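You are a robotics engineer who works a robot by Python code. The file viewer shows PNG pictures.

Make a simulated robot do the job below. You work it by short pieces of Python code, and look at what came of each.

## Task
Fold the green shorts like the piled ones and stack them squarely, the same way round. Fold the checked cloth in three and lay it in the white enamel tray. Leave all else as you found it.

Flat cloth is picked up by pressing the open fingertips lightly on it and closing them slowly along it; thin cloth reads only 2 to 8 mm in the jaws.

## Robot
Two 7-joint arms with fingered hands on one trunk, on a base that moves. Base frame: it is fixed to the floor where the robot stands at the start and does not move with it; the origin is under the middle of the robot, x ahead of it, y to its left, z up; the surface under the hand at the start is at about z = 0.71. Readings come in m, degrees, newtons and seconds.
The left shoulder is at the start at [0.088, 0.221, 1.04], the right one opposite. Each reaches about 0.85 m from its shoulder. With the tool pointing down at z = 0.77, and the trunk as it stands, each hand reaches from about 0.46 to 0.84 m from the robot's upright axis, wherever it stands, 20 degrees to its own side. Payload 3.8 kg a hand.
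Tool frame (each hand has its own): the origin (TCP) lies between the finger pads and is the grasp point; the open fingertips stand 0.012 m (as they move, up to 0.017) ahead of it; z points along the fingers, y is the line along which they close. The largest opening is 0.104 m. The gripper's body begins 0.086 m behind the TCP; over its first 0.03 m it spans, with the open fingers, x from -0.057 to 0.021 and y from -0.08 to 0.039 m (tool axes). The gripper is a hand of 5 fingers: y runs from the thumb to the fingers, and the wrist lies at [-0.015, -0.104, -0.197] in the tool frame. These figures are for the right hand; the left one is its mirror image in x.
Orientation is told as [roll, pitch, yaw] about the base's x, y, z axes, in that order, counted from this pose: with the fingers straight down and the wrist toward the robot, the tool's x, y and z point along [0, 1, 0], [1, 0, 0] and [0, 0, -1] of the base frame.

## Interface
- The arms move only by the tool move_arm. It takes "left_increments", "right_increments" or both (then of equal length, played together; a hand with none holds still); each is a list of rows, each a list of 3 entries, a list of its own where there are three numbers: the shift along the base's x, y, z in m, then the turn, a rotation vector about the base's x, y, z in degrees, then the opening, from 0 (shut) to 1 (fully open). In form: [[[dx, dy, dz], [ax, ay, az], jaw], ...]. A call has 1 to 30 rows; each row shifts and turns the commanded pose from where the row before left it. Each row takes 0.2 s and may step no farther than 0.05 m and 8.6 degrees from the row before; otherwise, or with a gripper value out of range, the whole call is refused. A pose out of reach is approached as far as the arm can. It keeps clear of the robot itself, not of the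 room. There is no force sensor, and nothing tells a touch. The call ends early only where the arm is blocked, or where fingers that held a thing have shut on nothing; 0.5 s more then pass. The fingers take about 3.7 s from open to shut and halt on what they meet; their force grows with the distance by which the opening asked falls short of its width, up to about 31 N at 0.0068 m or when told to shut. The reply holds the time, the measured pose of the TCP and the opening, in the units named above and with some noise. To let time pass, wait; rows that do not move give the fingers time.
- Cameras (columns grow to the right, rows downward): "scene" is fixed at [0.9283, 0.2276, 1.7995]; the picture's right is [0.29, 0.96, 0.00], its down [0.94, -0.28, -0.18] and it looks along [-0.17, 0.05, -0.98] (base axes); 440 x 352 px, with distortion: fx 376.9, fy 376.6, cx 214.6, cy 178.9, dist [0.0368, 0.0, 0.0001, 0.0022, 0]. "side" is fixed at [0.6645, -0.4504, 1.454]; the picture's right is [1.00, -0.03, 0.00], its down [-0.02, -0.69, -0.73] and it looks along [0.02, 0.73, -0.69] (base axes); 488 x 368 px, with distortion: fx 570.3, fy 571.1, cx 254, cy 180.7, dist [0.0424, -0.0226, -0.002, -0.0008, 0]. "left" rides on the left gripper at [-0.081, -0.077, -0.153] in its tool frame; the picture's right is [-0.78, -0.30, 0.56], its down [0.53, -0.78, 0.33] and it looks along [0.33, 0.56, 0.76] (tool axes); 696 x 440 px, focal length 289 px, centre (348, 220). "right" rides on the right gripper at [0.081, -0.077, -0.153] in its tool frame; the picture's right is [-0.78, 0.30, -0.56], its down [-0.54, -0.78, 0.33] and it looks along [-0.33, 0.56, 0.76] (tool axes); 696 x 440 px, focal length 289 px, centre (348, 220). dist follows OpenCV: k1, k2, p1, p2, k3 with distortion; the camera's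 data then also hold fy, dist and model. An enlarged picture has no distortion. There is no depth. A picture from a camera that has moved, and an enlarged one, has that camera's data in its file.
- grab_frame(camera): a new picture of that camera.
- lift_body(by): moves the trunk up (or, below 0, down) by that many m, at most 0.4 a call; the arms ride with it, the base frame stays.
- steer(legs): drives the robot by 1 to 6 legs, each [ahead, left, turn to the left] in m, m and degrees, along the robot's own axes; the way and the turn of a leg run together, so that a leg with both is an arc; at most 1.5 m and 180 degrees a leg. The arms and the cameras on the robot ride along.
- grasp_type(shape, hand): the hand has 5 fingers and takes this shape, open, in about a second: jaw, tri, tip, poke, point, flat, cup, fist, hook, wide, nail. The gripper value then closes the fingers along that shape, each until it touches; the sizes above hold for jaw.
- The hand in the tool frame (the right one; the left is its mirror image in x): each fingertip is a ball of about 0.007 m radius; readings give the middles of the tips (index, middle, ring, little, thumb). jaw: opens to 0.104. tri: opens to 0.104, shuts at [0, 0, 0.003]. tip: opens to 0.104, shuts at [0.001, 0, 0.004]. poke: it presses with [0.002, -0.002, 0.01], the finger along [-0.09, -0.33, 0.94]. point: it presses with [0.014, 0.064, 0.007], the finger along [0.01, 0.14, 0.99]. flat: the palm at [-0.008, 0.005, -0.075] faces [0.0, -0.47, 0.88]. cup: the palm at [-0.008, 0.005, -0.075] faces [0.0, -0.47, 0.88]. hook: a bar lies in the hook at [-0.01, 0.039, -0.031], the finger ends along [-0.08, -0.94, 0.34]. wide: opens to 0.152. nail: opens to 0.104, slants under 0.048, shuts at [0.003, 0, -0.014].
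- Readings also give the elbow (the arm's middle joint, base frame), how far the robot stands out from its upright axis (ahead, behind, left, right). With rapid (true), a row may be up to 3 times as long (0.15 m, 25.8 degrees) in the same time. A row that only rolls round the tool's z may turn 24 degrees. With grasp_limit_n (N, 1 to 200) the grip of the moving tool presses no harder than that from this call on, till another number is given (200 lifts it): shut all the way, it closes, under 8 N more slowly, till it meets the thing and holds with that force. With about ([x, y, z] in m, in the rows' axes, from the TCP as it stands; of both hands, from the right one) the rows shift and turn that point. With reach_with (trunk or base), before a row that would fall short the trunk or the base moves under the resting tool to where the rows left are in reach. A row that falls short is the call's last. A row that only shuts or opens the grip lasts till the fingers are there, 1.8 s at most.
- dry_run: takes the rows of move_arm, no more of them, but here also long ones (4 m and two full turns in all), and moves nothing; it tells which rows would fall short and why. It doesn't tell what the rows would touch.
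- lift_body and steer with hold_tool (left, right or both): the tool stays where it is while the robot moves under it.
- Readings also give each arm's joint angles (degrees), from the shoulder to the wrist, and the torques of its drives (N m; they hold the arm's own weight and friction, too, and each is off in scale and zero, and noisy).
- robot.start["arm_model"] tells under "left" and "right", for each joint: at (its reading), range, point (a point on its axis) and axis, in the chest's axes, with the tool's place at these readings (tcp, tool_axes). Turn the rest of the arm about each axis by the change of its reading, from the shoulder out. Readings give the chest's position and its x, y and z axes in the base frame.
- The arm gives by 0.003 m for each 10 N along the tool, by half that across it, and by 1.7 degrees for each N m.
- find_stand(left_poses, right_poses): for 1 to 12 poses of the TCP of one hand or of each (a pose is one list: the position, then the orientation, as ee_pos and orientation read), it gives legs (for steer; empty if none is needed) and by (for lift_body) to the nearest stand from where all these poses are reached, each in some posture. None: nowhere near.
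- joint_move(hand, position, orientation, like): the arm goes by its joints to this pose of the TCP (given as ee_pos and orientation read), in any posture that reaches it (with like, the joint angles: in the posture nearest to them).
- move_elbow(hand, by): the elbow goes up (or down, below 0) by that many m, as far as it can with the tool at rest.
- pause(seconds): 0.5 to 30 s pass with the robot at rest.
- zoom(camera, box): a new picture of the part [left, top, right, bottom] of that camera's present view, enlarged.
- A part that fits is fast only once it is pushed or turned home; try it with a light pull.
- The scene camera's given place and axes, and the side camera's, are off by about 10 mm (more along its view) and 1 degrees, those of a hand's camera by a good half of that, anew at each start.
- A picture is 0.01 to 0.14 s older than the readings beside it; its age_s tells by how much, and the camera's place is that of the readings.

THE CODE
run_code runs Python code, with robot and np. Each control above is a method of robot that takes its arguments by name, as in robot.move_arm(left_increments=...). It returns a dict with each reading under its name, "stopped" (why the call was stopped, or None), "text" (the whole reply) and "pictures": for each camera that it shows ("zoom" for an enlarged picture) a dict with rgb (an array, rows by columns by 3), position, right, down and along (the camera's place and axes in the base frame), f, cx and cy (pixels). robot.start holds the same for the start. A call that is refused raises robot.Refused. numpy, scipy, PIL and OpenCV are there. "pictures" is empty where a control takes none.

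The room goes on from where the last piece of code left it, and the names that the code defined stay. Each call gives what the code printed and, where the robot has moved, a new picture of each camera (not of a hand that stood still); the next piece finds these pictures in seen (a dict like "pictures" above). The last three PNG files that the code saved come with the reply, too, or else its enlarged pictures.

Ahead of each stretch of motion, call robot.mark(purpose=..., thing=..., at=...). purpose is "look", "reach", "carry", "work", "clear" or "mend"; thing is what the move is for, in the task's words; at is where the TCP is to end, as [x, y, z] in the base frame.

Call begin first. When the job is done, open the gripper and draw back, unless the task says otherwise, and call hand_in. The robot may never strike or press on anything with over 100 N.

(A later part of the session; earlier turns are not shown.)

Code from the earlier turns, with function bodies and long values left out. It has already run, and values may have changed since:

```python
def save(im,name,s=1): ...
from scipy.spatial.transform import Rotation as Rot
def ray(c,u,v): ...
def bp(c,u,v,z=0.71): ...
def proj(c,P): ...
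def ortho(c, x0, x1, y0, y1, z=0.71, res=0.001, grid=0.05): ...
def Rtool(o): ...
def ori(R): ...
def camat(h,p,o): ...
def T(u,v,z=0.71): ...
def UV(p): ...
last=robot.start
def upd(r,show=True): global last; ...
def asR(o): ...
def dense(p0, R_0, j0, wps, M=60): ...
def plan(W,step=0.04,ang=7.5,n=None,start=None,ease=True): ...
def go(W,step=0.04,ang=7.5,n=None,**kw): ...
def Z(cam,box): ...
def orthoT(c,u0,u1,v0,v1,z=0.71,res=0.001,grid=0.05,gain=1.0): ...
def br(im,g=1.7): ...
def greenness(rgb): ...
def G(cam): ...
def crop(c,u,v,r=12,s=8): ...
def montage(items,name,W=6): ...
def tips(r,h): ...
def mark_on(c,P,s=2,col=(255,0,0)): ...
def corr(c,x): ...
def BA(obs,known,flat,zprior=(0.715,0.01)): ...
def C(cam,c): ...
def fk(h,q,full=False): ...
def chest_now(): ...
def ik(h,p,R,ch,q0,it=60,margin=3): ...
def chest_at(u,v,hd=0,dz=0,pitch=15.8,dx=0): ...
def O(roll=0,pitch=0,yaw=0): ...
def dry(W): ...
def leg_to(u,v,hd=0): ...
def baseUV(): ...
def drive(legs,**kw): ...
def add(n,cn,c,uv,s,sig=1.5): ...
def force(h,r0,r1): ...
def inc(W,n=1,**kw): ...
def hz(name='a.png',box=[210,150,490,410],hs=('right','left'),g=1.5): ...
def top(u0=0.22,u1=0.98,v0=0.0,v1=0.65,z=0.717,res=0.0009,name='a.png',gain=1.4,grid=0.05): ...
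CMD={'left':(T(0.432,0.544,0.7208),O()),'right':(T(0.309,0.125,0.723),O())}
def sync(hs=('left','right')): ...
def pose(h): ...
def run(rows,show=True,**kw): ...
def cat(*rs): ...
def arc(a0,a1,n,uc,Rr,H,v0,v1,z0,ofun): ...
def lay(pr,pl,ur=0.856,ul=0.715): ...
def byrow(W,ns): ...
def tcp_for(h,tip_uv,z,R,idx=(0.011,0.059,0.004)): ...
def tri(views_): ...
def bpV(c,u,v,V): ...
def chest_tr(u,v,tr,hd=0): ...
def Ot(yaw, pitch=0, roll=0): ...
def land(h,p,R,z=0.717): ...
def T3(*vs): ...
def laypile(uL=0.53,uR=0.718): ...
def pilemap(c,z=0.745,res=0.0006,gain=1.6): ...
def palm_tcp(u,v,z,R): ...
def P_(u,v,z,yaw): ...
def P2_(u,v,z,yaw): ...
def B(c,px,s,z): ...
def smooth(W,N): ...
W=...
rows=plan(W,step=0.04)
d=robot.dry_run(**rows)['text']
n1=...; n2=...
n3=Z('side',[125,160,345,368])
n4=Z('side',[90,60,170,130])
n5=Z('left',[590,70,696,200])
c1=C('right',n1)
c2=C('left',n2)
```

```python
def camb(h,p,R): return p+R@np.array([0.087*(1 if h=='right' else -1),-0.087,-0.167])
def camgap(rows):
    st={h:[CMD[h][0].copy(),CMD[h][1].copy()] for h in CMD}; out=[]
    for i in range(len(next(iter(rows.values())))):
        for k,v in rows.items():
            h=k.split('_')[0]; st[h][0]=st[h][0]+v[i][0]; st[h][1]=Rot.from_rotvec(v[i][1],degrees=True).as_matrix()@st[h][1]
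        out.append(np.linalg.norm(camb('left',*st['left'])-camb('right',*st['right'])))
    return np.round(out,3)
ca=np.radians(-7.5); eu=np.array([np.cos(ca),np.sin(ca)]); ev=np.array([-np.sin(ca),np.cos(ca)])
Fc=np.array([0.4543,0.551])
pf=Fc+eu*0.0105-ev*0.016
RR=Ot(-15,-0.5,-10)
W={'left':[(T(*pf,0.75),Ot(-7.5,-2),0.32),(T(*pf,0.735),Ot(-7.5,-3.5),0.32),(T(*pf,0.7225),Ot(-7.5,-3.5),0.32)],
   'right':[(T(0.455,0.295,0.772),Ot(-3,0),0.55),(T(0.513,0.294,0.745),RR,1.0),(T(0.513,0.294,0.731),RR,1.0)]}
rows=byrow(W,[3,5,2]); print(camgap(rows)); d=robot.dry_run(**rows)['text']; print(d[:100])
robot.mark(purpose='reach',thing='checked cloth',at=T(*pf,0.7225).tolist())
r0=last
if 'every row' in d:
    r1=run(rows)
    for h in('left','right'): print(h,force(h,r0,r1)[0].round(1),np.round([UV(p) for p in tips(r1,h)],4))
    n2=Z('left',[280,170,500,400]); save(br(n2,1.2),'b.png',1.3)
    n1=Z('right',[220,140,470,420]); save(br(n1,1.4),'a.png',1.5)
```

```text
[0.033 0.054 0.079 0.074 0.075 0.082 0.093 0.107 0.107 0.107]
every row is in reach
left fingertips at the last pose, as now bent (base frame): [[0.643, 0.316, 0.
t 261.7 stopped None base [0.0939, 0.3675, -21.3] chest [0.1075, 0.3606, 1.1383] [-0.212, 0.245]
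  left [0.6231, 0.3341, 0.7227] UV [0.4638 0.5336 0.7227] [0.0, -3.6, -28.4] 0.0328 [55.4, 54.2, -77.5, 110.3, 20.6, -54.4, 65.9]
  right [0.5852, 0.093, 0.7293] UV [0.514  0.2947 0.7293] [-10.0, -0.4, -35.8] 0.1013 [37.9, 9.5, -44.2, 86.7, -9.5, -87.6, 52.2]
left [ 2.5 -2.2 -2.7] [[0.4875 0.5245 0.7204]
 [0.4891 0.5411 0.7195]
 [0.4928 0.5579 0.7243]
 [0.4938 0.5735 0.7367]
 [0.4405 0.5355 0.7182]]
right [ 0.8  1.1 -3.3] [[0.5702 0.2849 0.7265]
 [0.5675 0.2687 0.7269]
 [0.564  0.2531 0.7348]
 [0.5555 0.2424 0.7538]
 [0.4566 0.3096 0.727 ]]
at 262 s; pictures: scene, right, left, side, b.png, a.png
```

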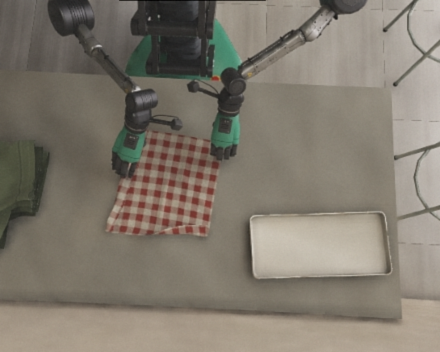

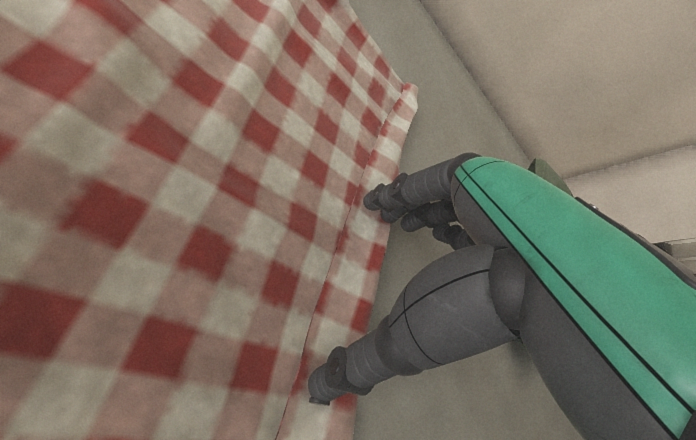

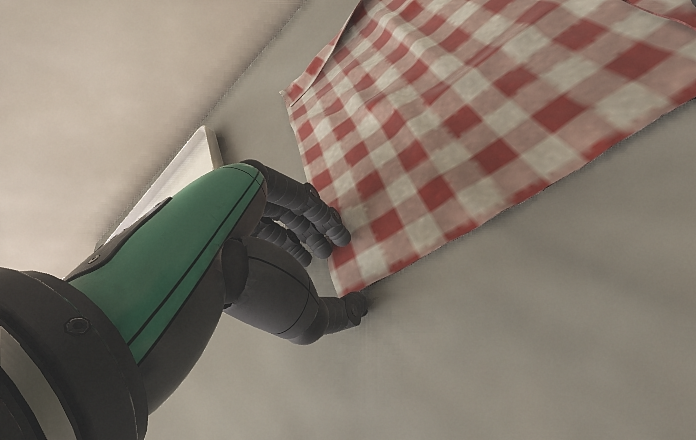

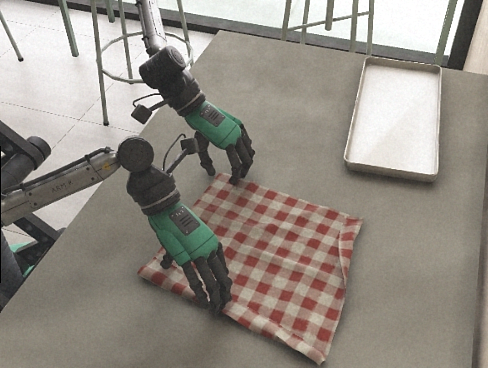

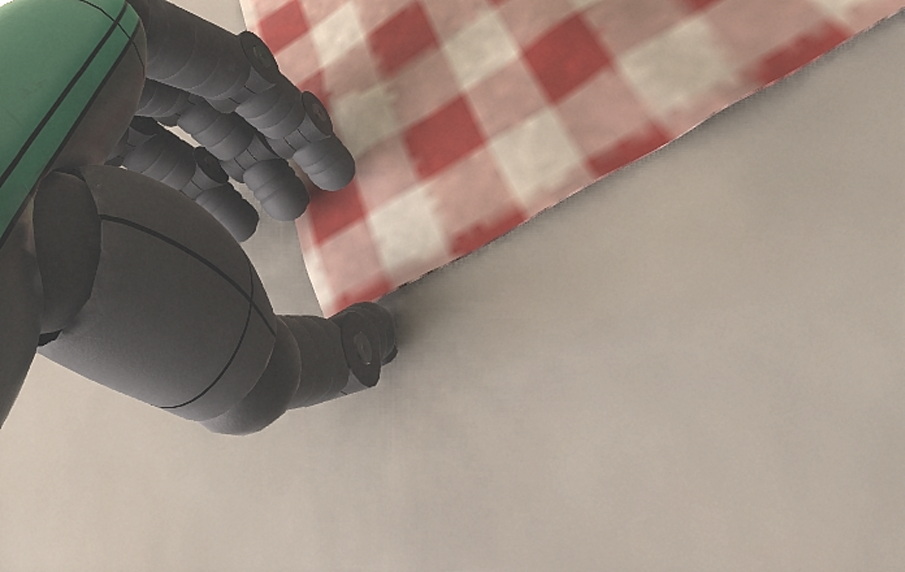

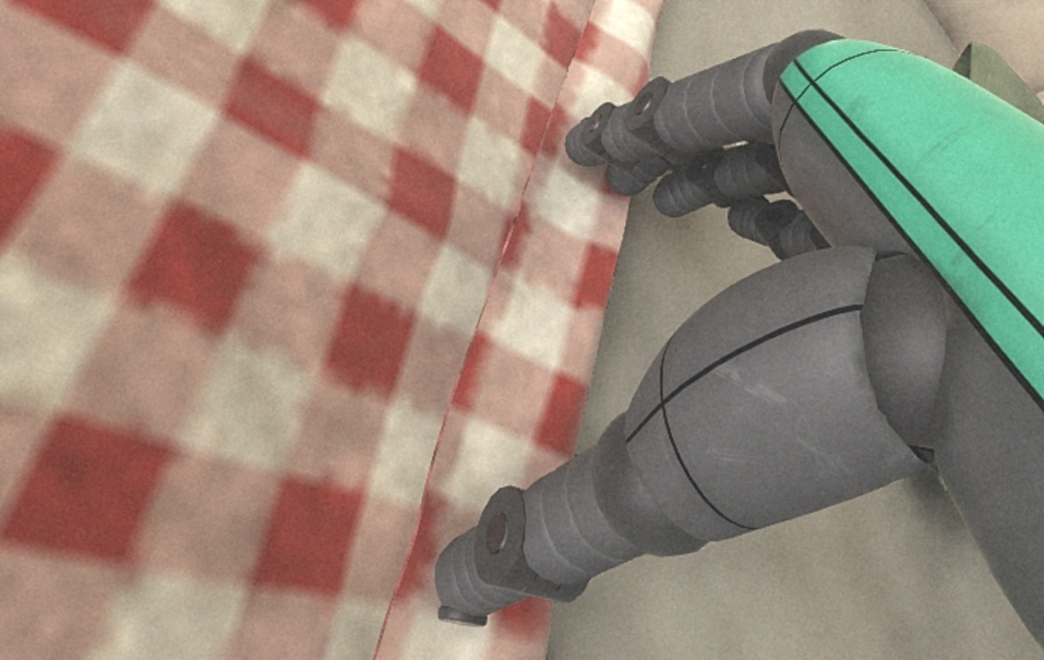

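```python
pf2=pf-ev*0.003
RR=Ot(-15,-0.5,-16)
ra=r1
W={'left':[(T(*pf2,0.7155),Ot(-7.5,-3.5),0.32),(T(*pf2,0.715),Ot(-7.5,-6),0.0)],
   'right':[(T(0.513,0.297,0.7255),RR,1.0),(T(0.513,0.297,0.7235),RR,1.0)]}
r2=run(byrow(W,[2,8]))
for h in('left','right'): print(h,force(h,ra,r2)[0].round(1),np.round([UV(p) for p in tips(r2,h)],4))
n2=Z('left',[280,170,500,400]); save(br(n2,1.2),'b.png',1.3)
n1=Z('right',[220,140,470,420]); save(br(n1,1.4),'a.png',1.5)
```

```text
t 264.2 stopped None base [0.0939, 0.3676, -21.3] chest [0.1063, 0.3612, 1.1387] [-0.212, 0.245]
  left [0.6217, 0.3302, 0.718] UV [0.4639 0.5294 0.718 ] [-0.4, -6.4, -28.0] 0.003 [54.5, 54.1, -78.9, 110.4, 15.0, -52.9, 70.3]
  right [0.5864, 0.0962, 0.7239] UV [0.514  0.2982 0.7239] [-15.7, -0.6, -35.9] 0.1017 [40.3, 6.7, -47.0, 81.4, -12.5, -90.0, 51.7]
left [-1.7  1.   8. ] [[0.4721 0.5208 0.7164]
 [0.4705 0.5397 0.7178]
 [0.4726 0.5567 0.7178]
 [0.4752 0.5725 0.7303]
 [0.4704 0.5282 0.7224]]
right [ 0.1 -0.5  2.5] [[0.5737 0.2867 0.7211]
 [0.5674 0.2718 0.7229]
 [0.564  0.257  0.7323]
 [0.556  0.2483 0.7524]
 [0.4566 0.3129 0.7214]]
at 264 s; pictures: scene, right, left, side, b.png, a.png
```

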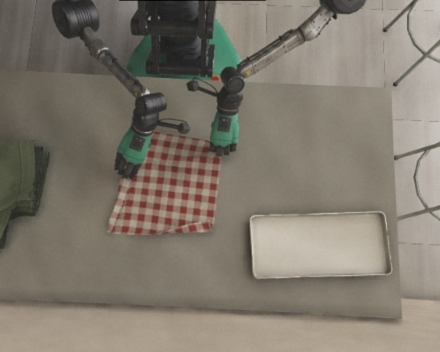

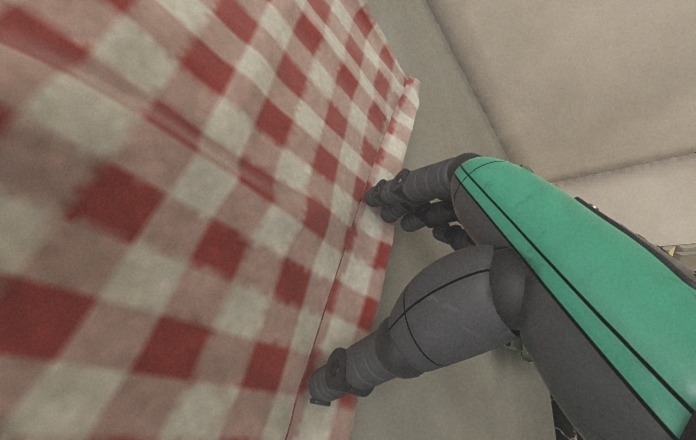

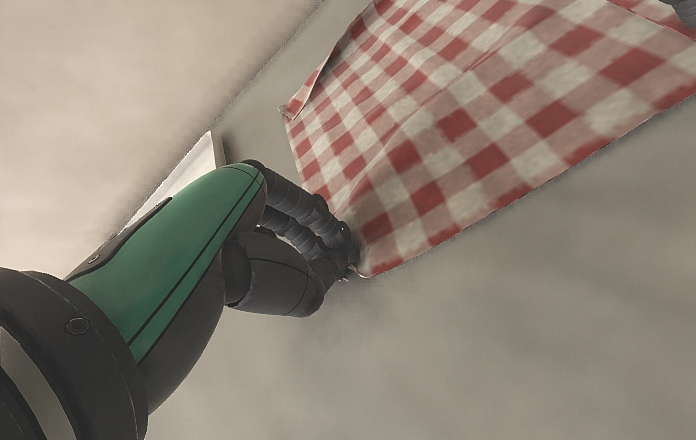

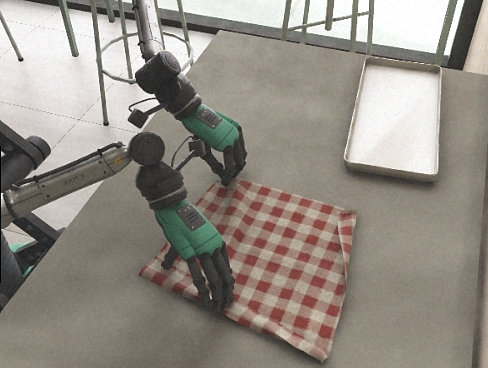

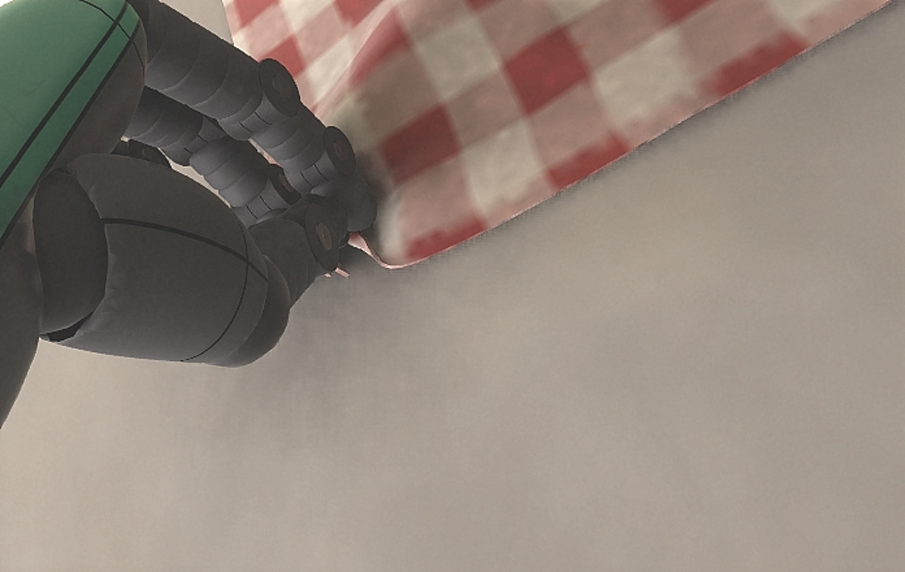

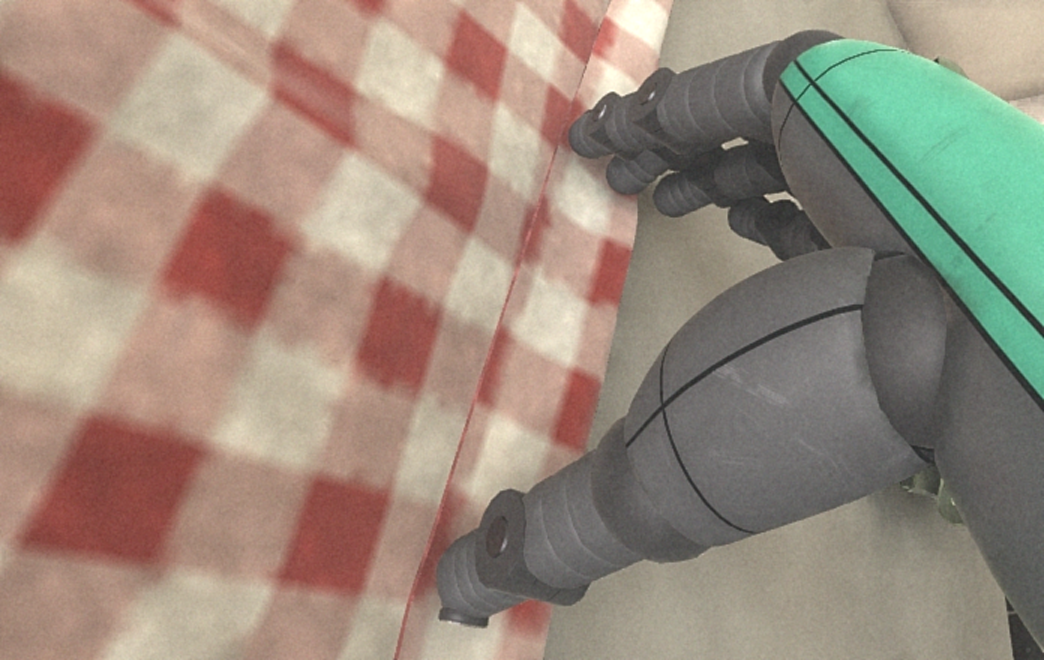

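```python
robot.mark(purpose='work',thing='checked cloth',at=T(0.505,0.205,0.7228).tolist())
W={'left':[(T(*pf2,0.7235),Ot(-7.5,-6),0.0),(T(*pf2,0.7235),Ot(-7.5,-6),0.0)],
   'right':[(T(0.512,0.287,0.7225),RR,1.0),(T(0.505,0.205,0.7228),RR,1.0)]}
r3=run(byrow(W,[2,7]))
for h in('left','right'): print(h,force(h,ra,r3)[0].round(1),np.round([UV(p) for p in tips(r3,h)],4))
n1=Z('right',[180,40,480,440]); save(br(n1,1.4),'a.png',1.6)
sc=top(0.3,0.82,0.1,0.7,0.715,0.0006,'c.png',1.3)
```

```text
t 266.5 stopped None base [0.0939, 0.3675, -21.3] chest [0.1067, 0.361, 1.1387] [-0.212, 0.245]
  left [0.6208, 0.3301, 0.7241] UV [0.4631 0.529  0.7241] [-0.4, -6.1, -28.1] 0.0008 [54.9, 54.5, -78.5, 111.3, 16.1, -53.6, 69.7]
  right [0.5475, 0.0138, 0.725] UV [0.5069 0.2073 0.725 ] [-15.8, -1.1, -35.3] 0.0945 [34.6, 19.9, -41.6, 92.8, -7.5, -86.9, 47.3]
left [-2.6 -1.   3.8] [[0.4713 0.5205 0.7215]
 [0.4695 0.5408 0.7224]
 [0.4684 0.5568 0.7247]
 [0.472  0.5709 0.7367]
 [0.4683 0.5272 0.7277]]
right [2.4 4.3 7.2] [[0.557  0.1984 0.7191]
 [0.5606 0.1815 0.7245]
 [0.5573 0.1667 0.734 ]
 [0.549  0.1596 0.7554]
 [0.4497 0.2217 0.7228]]
at 267 s; pictures: scene, right, left, side, a.png, c.png
```

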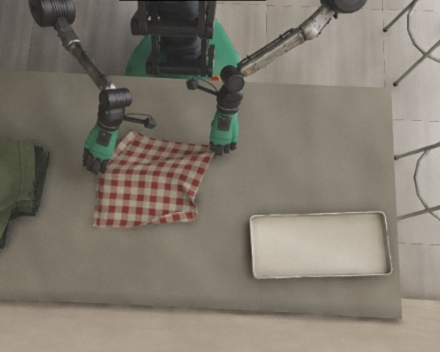

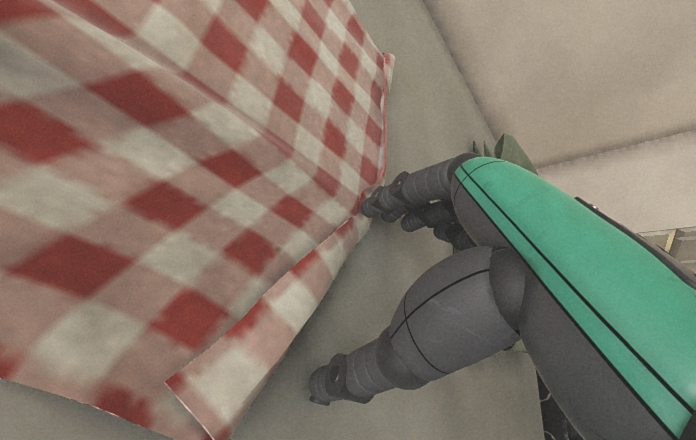

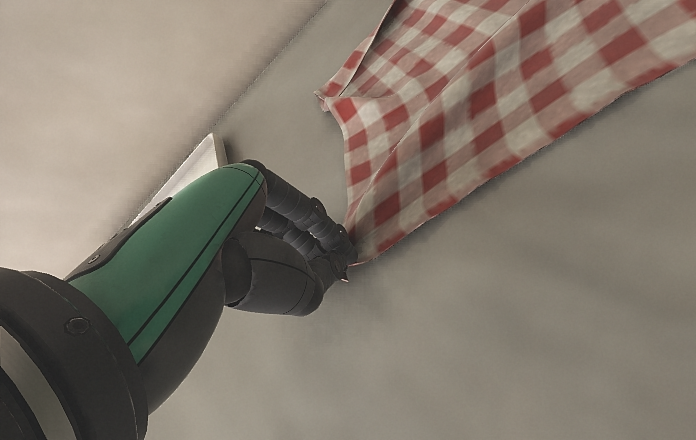

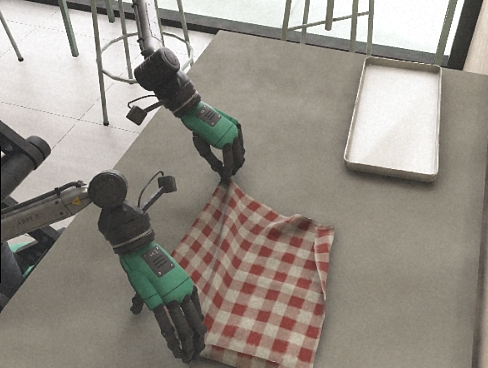

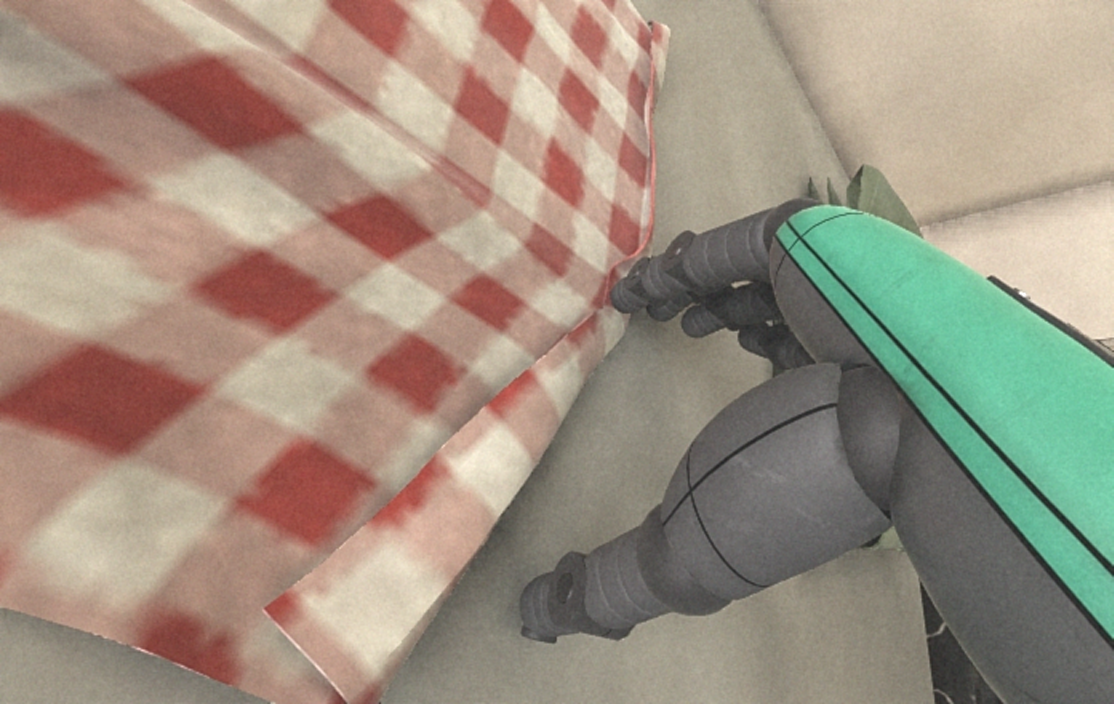

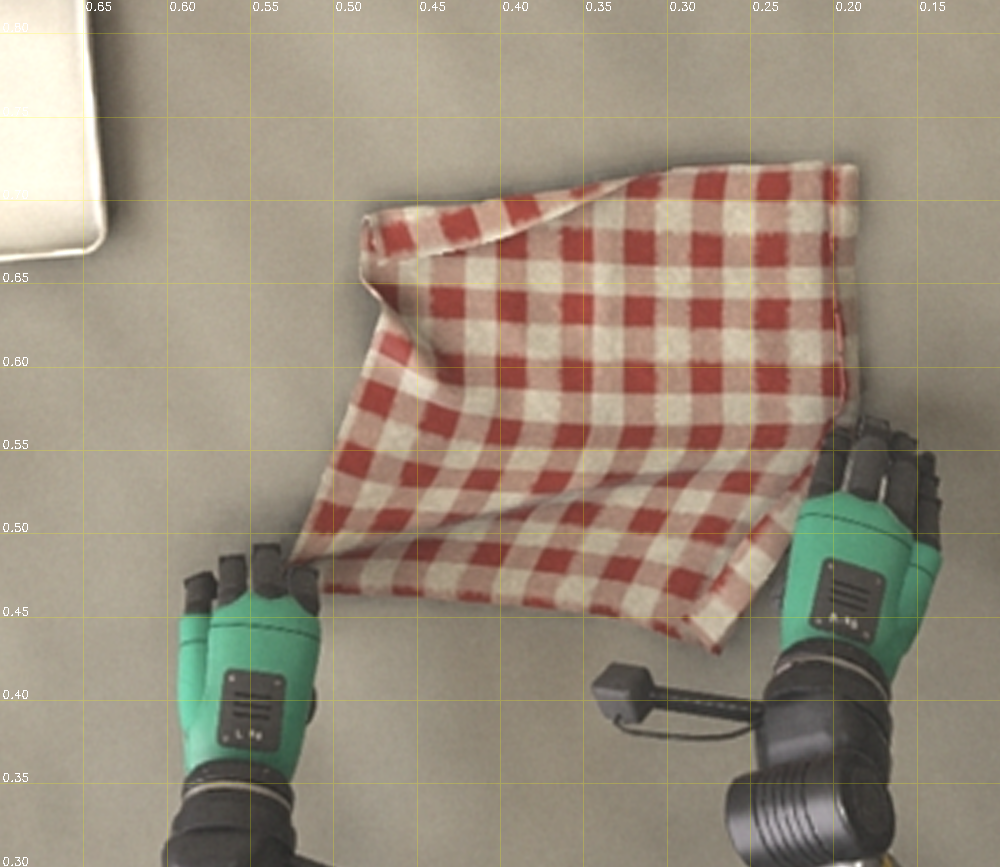

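```python
c1=C('right',n1)
print('D',T3((c1,(264,609),1.6),(sc,(proj(sc,[T(0.447,0.288,0.715)])[0]),1)))
robot.mark(purpose='mend',thing='checked cloth',at=T(0.44,0.265,0.765).tolist())
W={'right':[(T(0.505,0.207,0.745),Ot(-15,-0.5,-13),0.9),(T(0.475,0.235,0.768),Ot(-5,0,-5),0.62),(T(0.44,0.262,0.768),Ot(10,0,0),0.4)]}
rows=byrow(W,[2,4,4]); print(camgap(rows))
r1=run(rows)
n1=Z('right',[220,180,440,400]); save(br(n1,1.4),'a.png',1.5)
n2=Z('left',[560,0,696,140]); save(br(n2,1.2),'b.png',1.3)
n3=Z('side',[110,220,250,340]); save(br(n3,1.2),'c.png',2)
```

```text
D (array([0.447 , 0.2883, 0.7121]), [array([2.4, 3.2]), array([0.6, 0.6])])
[0.15  0.151 0.143 0.138 0.134 0.133 0.131 0.131 0.133 0.137]
t 270.3 stopped None base [0.0938, 0.3675, -21.3] chest [0.1073, 0.3608, 1.1388] [-0.212, 0.245]
  left [0.6214, 0.331, 0.7238] UV [0.4634 0.5301 0.7238] [-0.3, -6.0, -28.0] 0.0008 [54.9, 54.5, -78.5, 111.3, 16.1, -53.7, 69.7]
  right [0.5057, 0.0892, 0.7666] UV [0.4411 0.263  0.7666] [0.1, -0.2, -10.8] 0.044 [23.3, 30.6, -34.5, 116.5, 14.8, -76.3, 33.2]
at 270 s; pictures: scene, right, side, a.png, b.png, c.png
```

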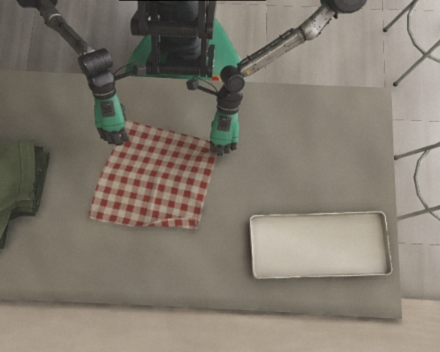

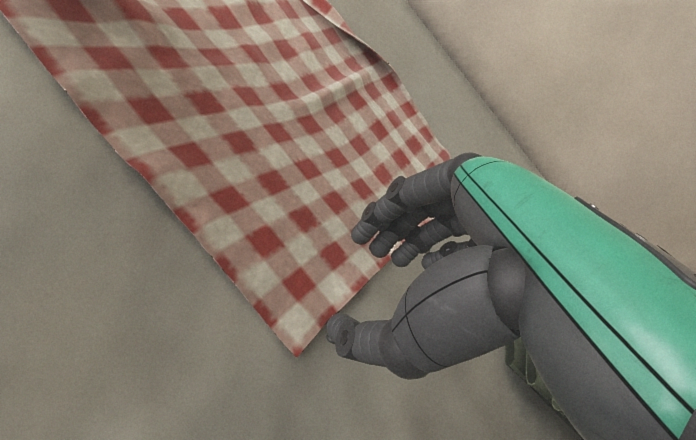

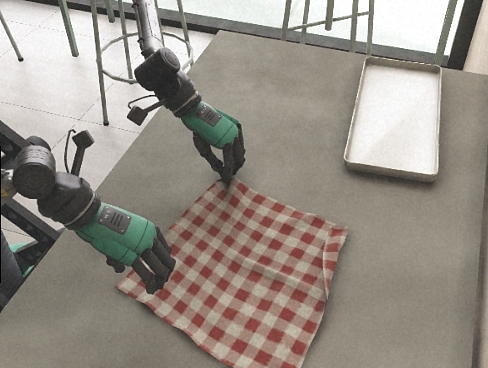

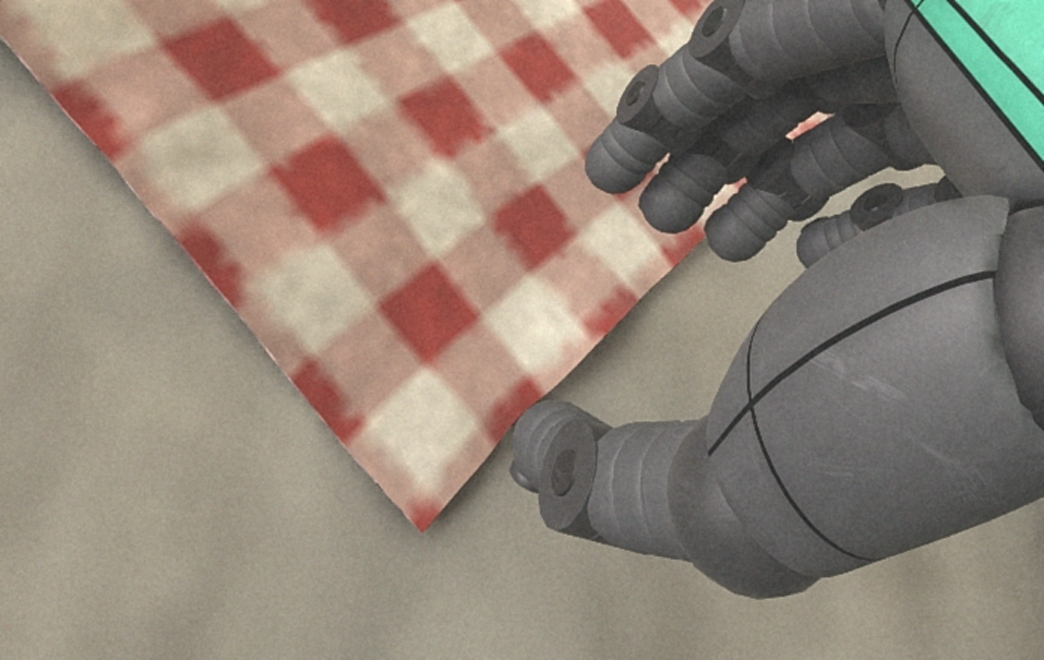

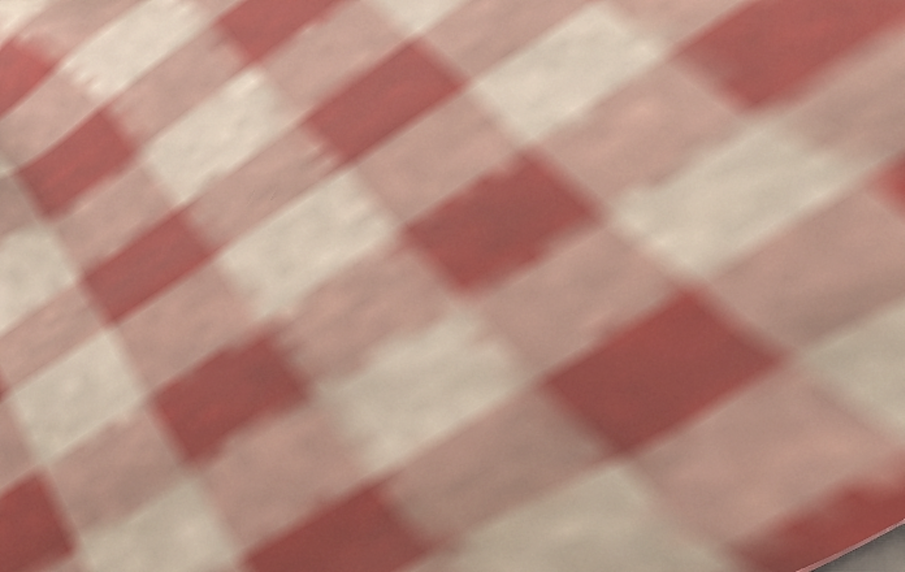

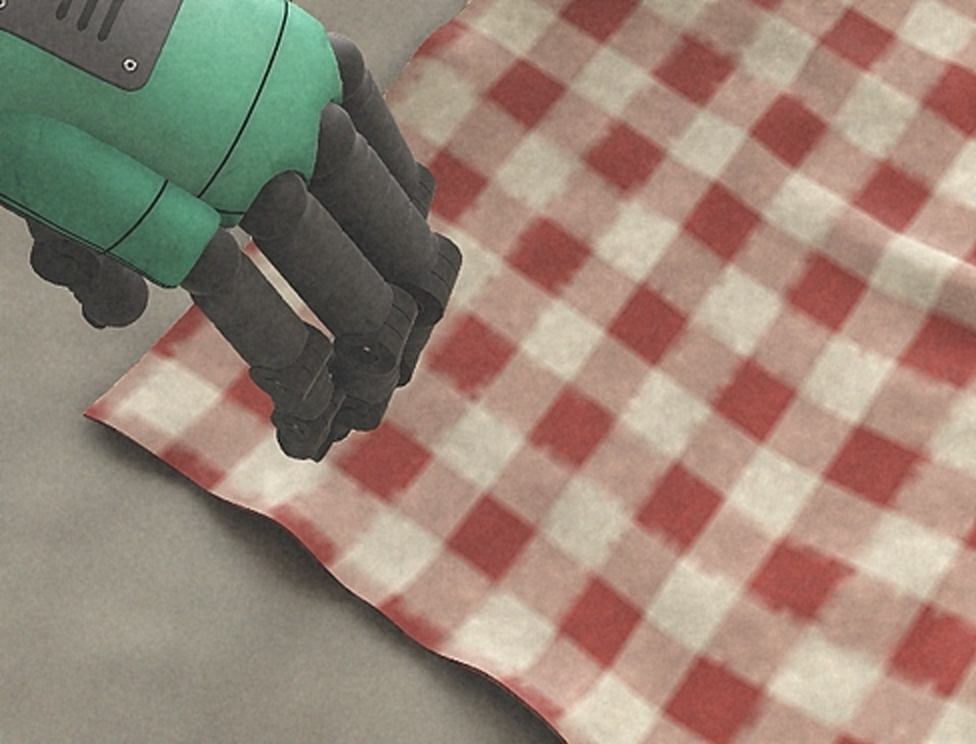

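```python
sc=top(0.3,0.82,0.1,0.7,0.713,0.0006,'c.png',1.3)
c1=C('right',n1); c3=C('side',n3)
print('D',T3((c1,(423,532),1.5),(c3,(83,414),2)))
print([B(c1,p,1.5,0.713) for p in[(423,532),(290,380),(50,90),(640,298)]])
```

```text
D (array([0.3968, 0.251 , 0.7146]), [array([-0. ,  0.5]), array([0.3, 0. ])])
[array([0.3972, 0.2504, 0.713 ]), array([0.4061, 0.2937, 0.713 ]), array([0.4237, 0.3689, 0.713 ]), array([0.4783, 0.2271, 0.713 ])]
at 270 s; pictures: c.png
```

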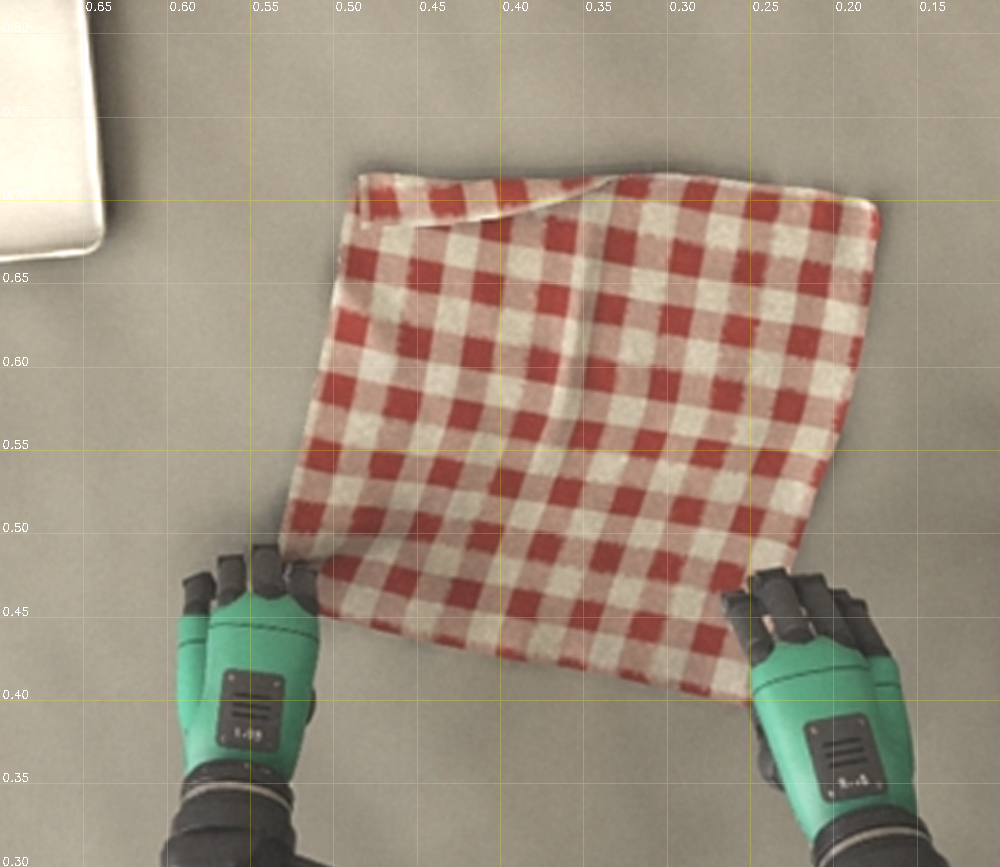

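```python
pd=np.array([0.411,0.2675])
robot.mark(purpose='reach',thing='checked cloth',at=T(*pd,0.7195).tolist())
r0=last
W={'right':[(T(*pd,0.738),Ot(-13,-3.5),0.32),(T(*pd,0.7205),Ot(-13,-3.5),0.32)]}
rows=byrow(W,[4,3]); print(robot.dry_run(**rows)['text'][:60])
r1=run(rows)
print(force('right',r0,r1)[0].round(1),np.round([UV(p) for p in tips(r1,'right')],4))
n1=Z('right',[240,170,440,390]); save(br(n1,1.4),'a.png',1.3)
```

```text
every row is in reach
right fingertips at the last pose, as 
t 272.1 stopped None base [0.0938, 0.3675, -21.3] chest [0.1061, 0.3616, 1.1384] [-0.212, 0.245]
  left [0.6203, 0.3316, 0.7241] UV [0.4621 0.5303 0.7241] [-0.3, -6.1, -28.0] 0.0008 [54.9, 54.6, -78.5, 111.4, 16.1, -53.7, 69.7]
  right [0.4803, 0.105, 0.7259] UV [0.4117 0.2687 0.7259] [0.2, -3.5, -33.7] 0.033 [15.2, 23.8, -39.5, 116.2, -11.2, -82.1, 57.1]
[ 0.9 -0.2 10.4] [[0.4363 0.2695 0.7232]
 [0.4328 0.2532 0.7242]
 [0.4288 0.2362 0.7271]
 [0.4274 0.2208 0.7398]
 [0.3883 0.2743 0.7222]]
at 272 s; pictures: scene, right, side, a.png
```

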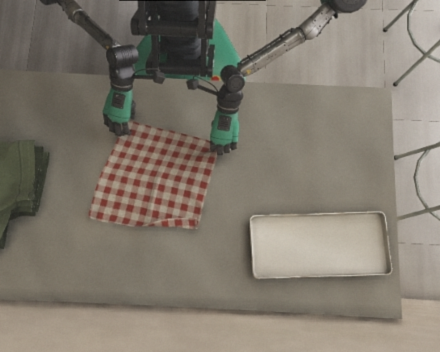

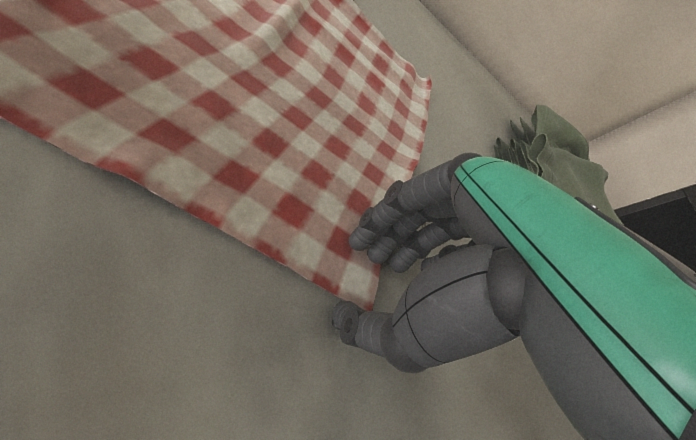

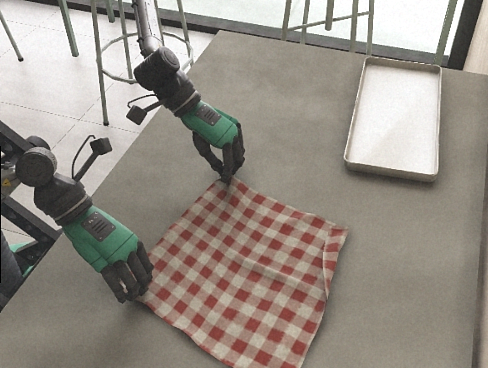

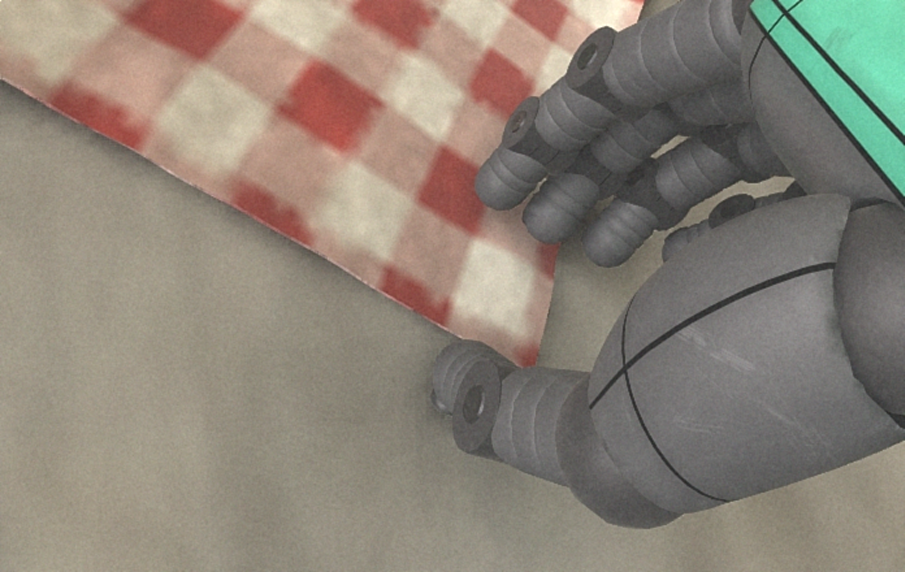

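```python
r2=run(byrow({'right':[(T(pd[0]+0.003,pd[1]-0.001,0.720),Ot(-13,-6),0.0)]},[8]))
print(force('right',r0,r2)[0].round(1),np.round([UV(p) for p in tips(r2,'right')],4))
n1=Z('right',[240,170,440,390]); save(br(n1,1.4),'a.png',1.3)
sc=top(0.3,0.82,0.1,0.7,0.713,0.0006,'c.png',1.3)
```

```text
t 274.2 stopped None base [0.0939, 0.3674, -21.3] chest [0.1069, 0.3611, 1.138] [-0.212, 0.245]
  left [0.6211, 0.3309, 0.7238] UV [0.4631 0.5299 0.7238] [-0.3, -6.1, -28.0] 0.0008 [54.9, 54.6, -78.5, 111.5, 16.1, -53.8, 69.6]
  right [0.4837, 0.1015, 0.7233] UV [0.4161 0.2667 0.7233] [0.2, -6.4, -33.8] 0.0035 [14.3, 24.4, -40.3, 116.1, -14.5, -79.6, 58.8]
[ 4.4 -1.1  4.9] [[0.4247 0.2723 0.7214]
 [0.4175 0.2544 0.7225]
 [0.4142 0.2399 0.7229]
 [0.4109 0.2238 0.7358]
 [0.4208 0.2644 0.728 ]]
at 274 s; pictures: scene, right, side, a.png, c.png
```

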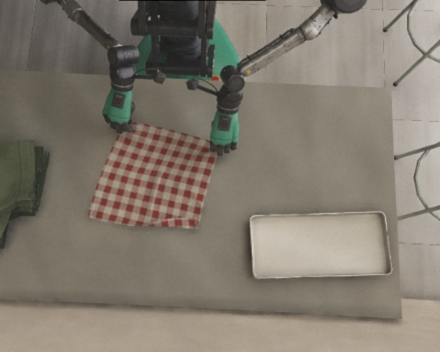

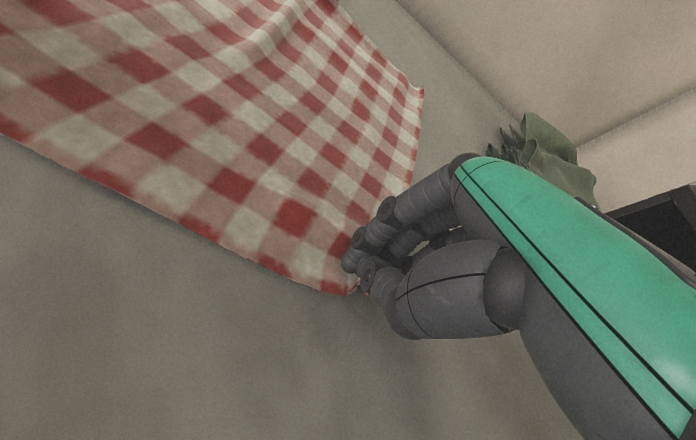

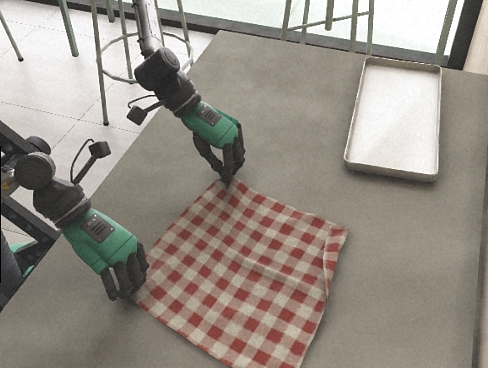

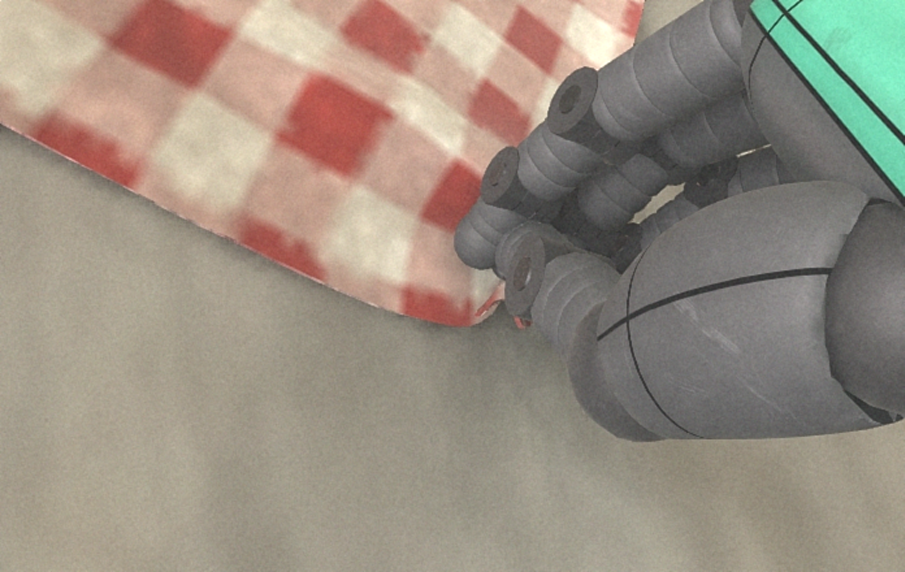

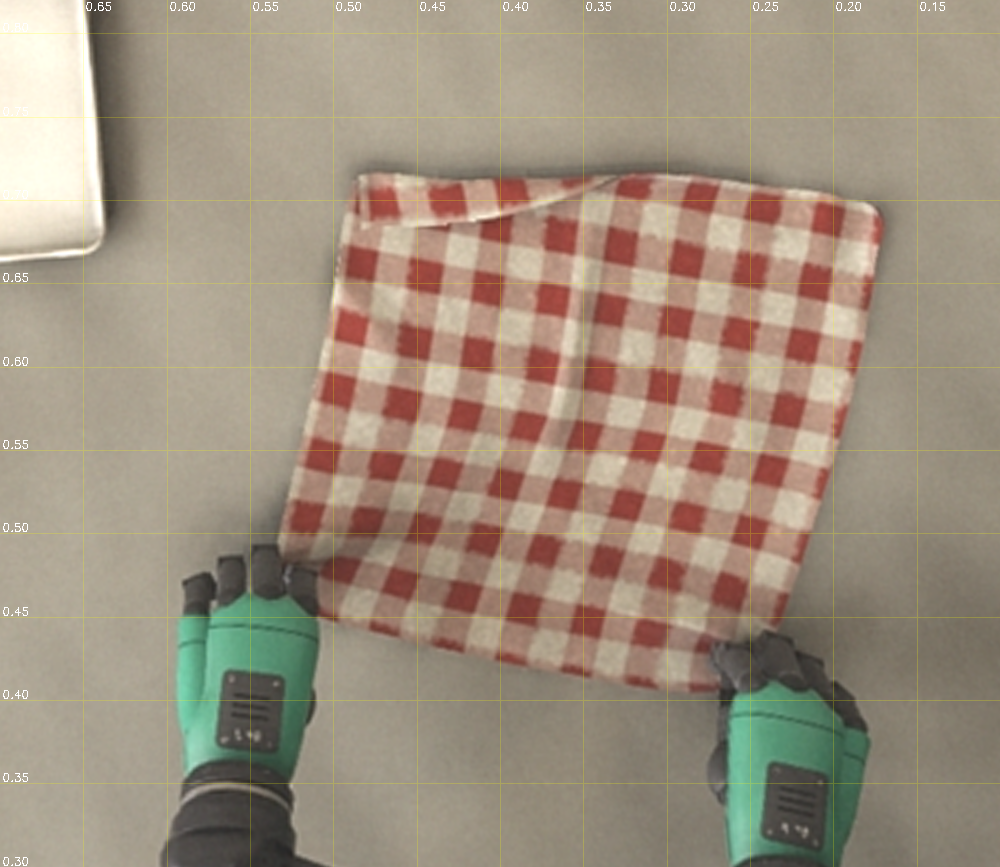

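```python
L0=np.array([0.4635,0.530]); R0_=np.array([0.415,0.2665]); L1=np.array([0.608,0.483]); R1=np.array([0.563,0.216])
robot.mark(purpose='work',thing='checked cloth',at=T(*L1,0.736).tolist())
fr=[(0.06,0.022,-5),(0.25,0.054,-2),(0.52,0.068,3),(0.8,0.048,7),(1.0,0.016,10)]
W={'left':[(T(*(L0+(L1-L0)*f),0.722+h),Ot(-7.5-2*f,p),0) for f,h,p in fr],
   'right':[(T(*(R0_+(R1-R0_)*f),0.725+h),Ot(-13+3.5*f,p),0) for f,h,p in fr]}
rows=plan(W,step=0.02); d=robot.dry_run(**rows)['text']; print(d[:100],camgap(rows))
if 'every row' in d:
    r1=run(rows)
    n3=Z('side',[120,140,370,368]); save(br(n3,1.1),'b.png',2.2)
    sc=top(0.4,0.8,0.1,0.6,0.716,0.0005,'c.png',1.3)
```

```text
every row is in reach
left fingertips at the last pose, as now bent (base frame): [[0.745, 0.224, 0. [0.085 0.085 0.086 0.088 0.089 0.091 0.092 0.094 0.095 0.096 0.096 0.097]
t 277.2 stopped None base [0.0939, 0.3675, -21.3] chest [0.1077, 0.3603, 1.1382] [-0.212, 0.245]
  left [0.7416, 0.2344, 0.7381] UV [0.61   0.4825 0.7381] [-0.3, 9.9, -30.3] 0.0008 [72.5, 21.9, -75.3, 59.3, 53.0, -57.1, 31.8]
  right [0.6044, 0.0019, 0.7394] UV [0.5643 0.2164 0.7394] [-0.1, 10.0, -30.3] 0.0 [42.9, 15.2, -29.2, 78.3, 13.1, -79.5, 33.8]
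at 277 s; pictures: scene, right, left, side, b.png, c.png
```

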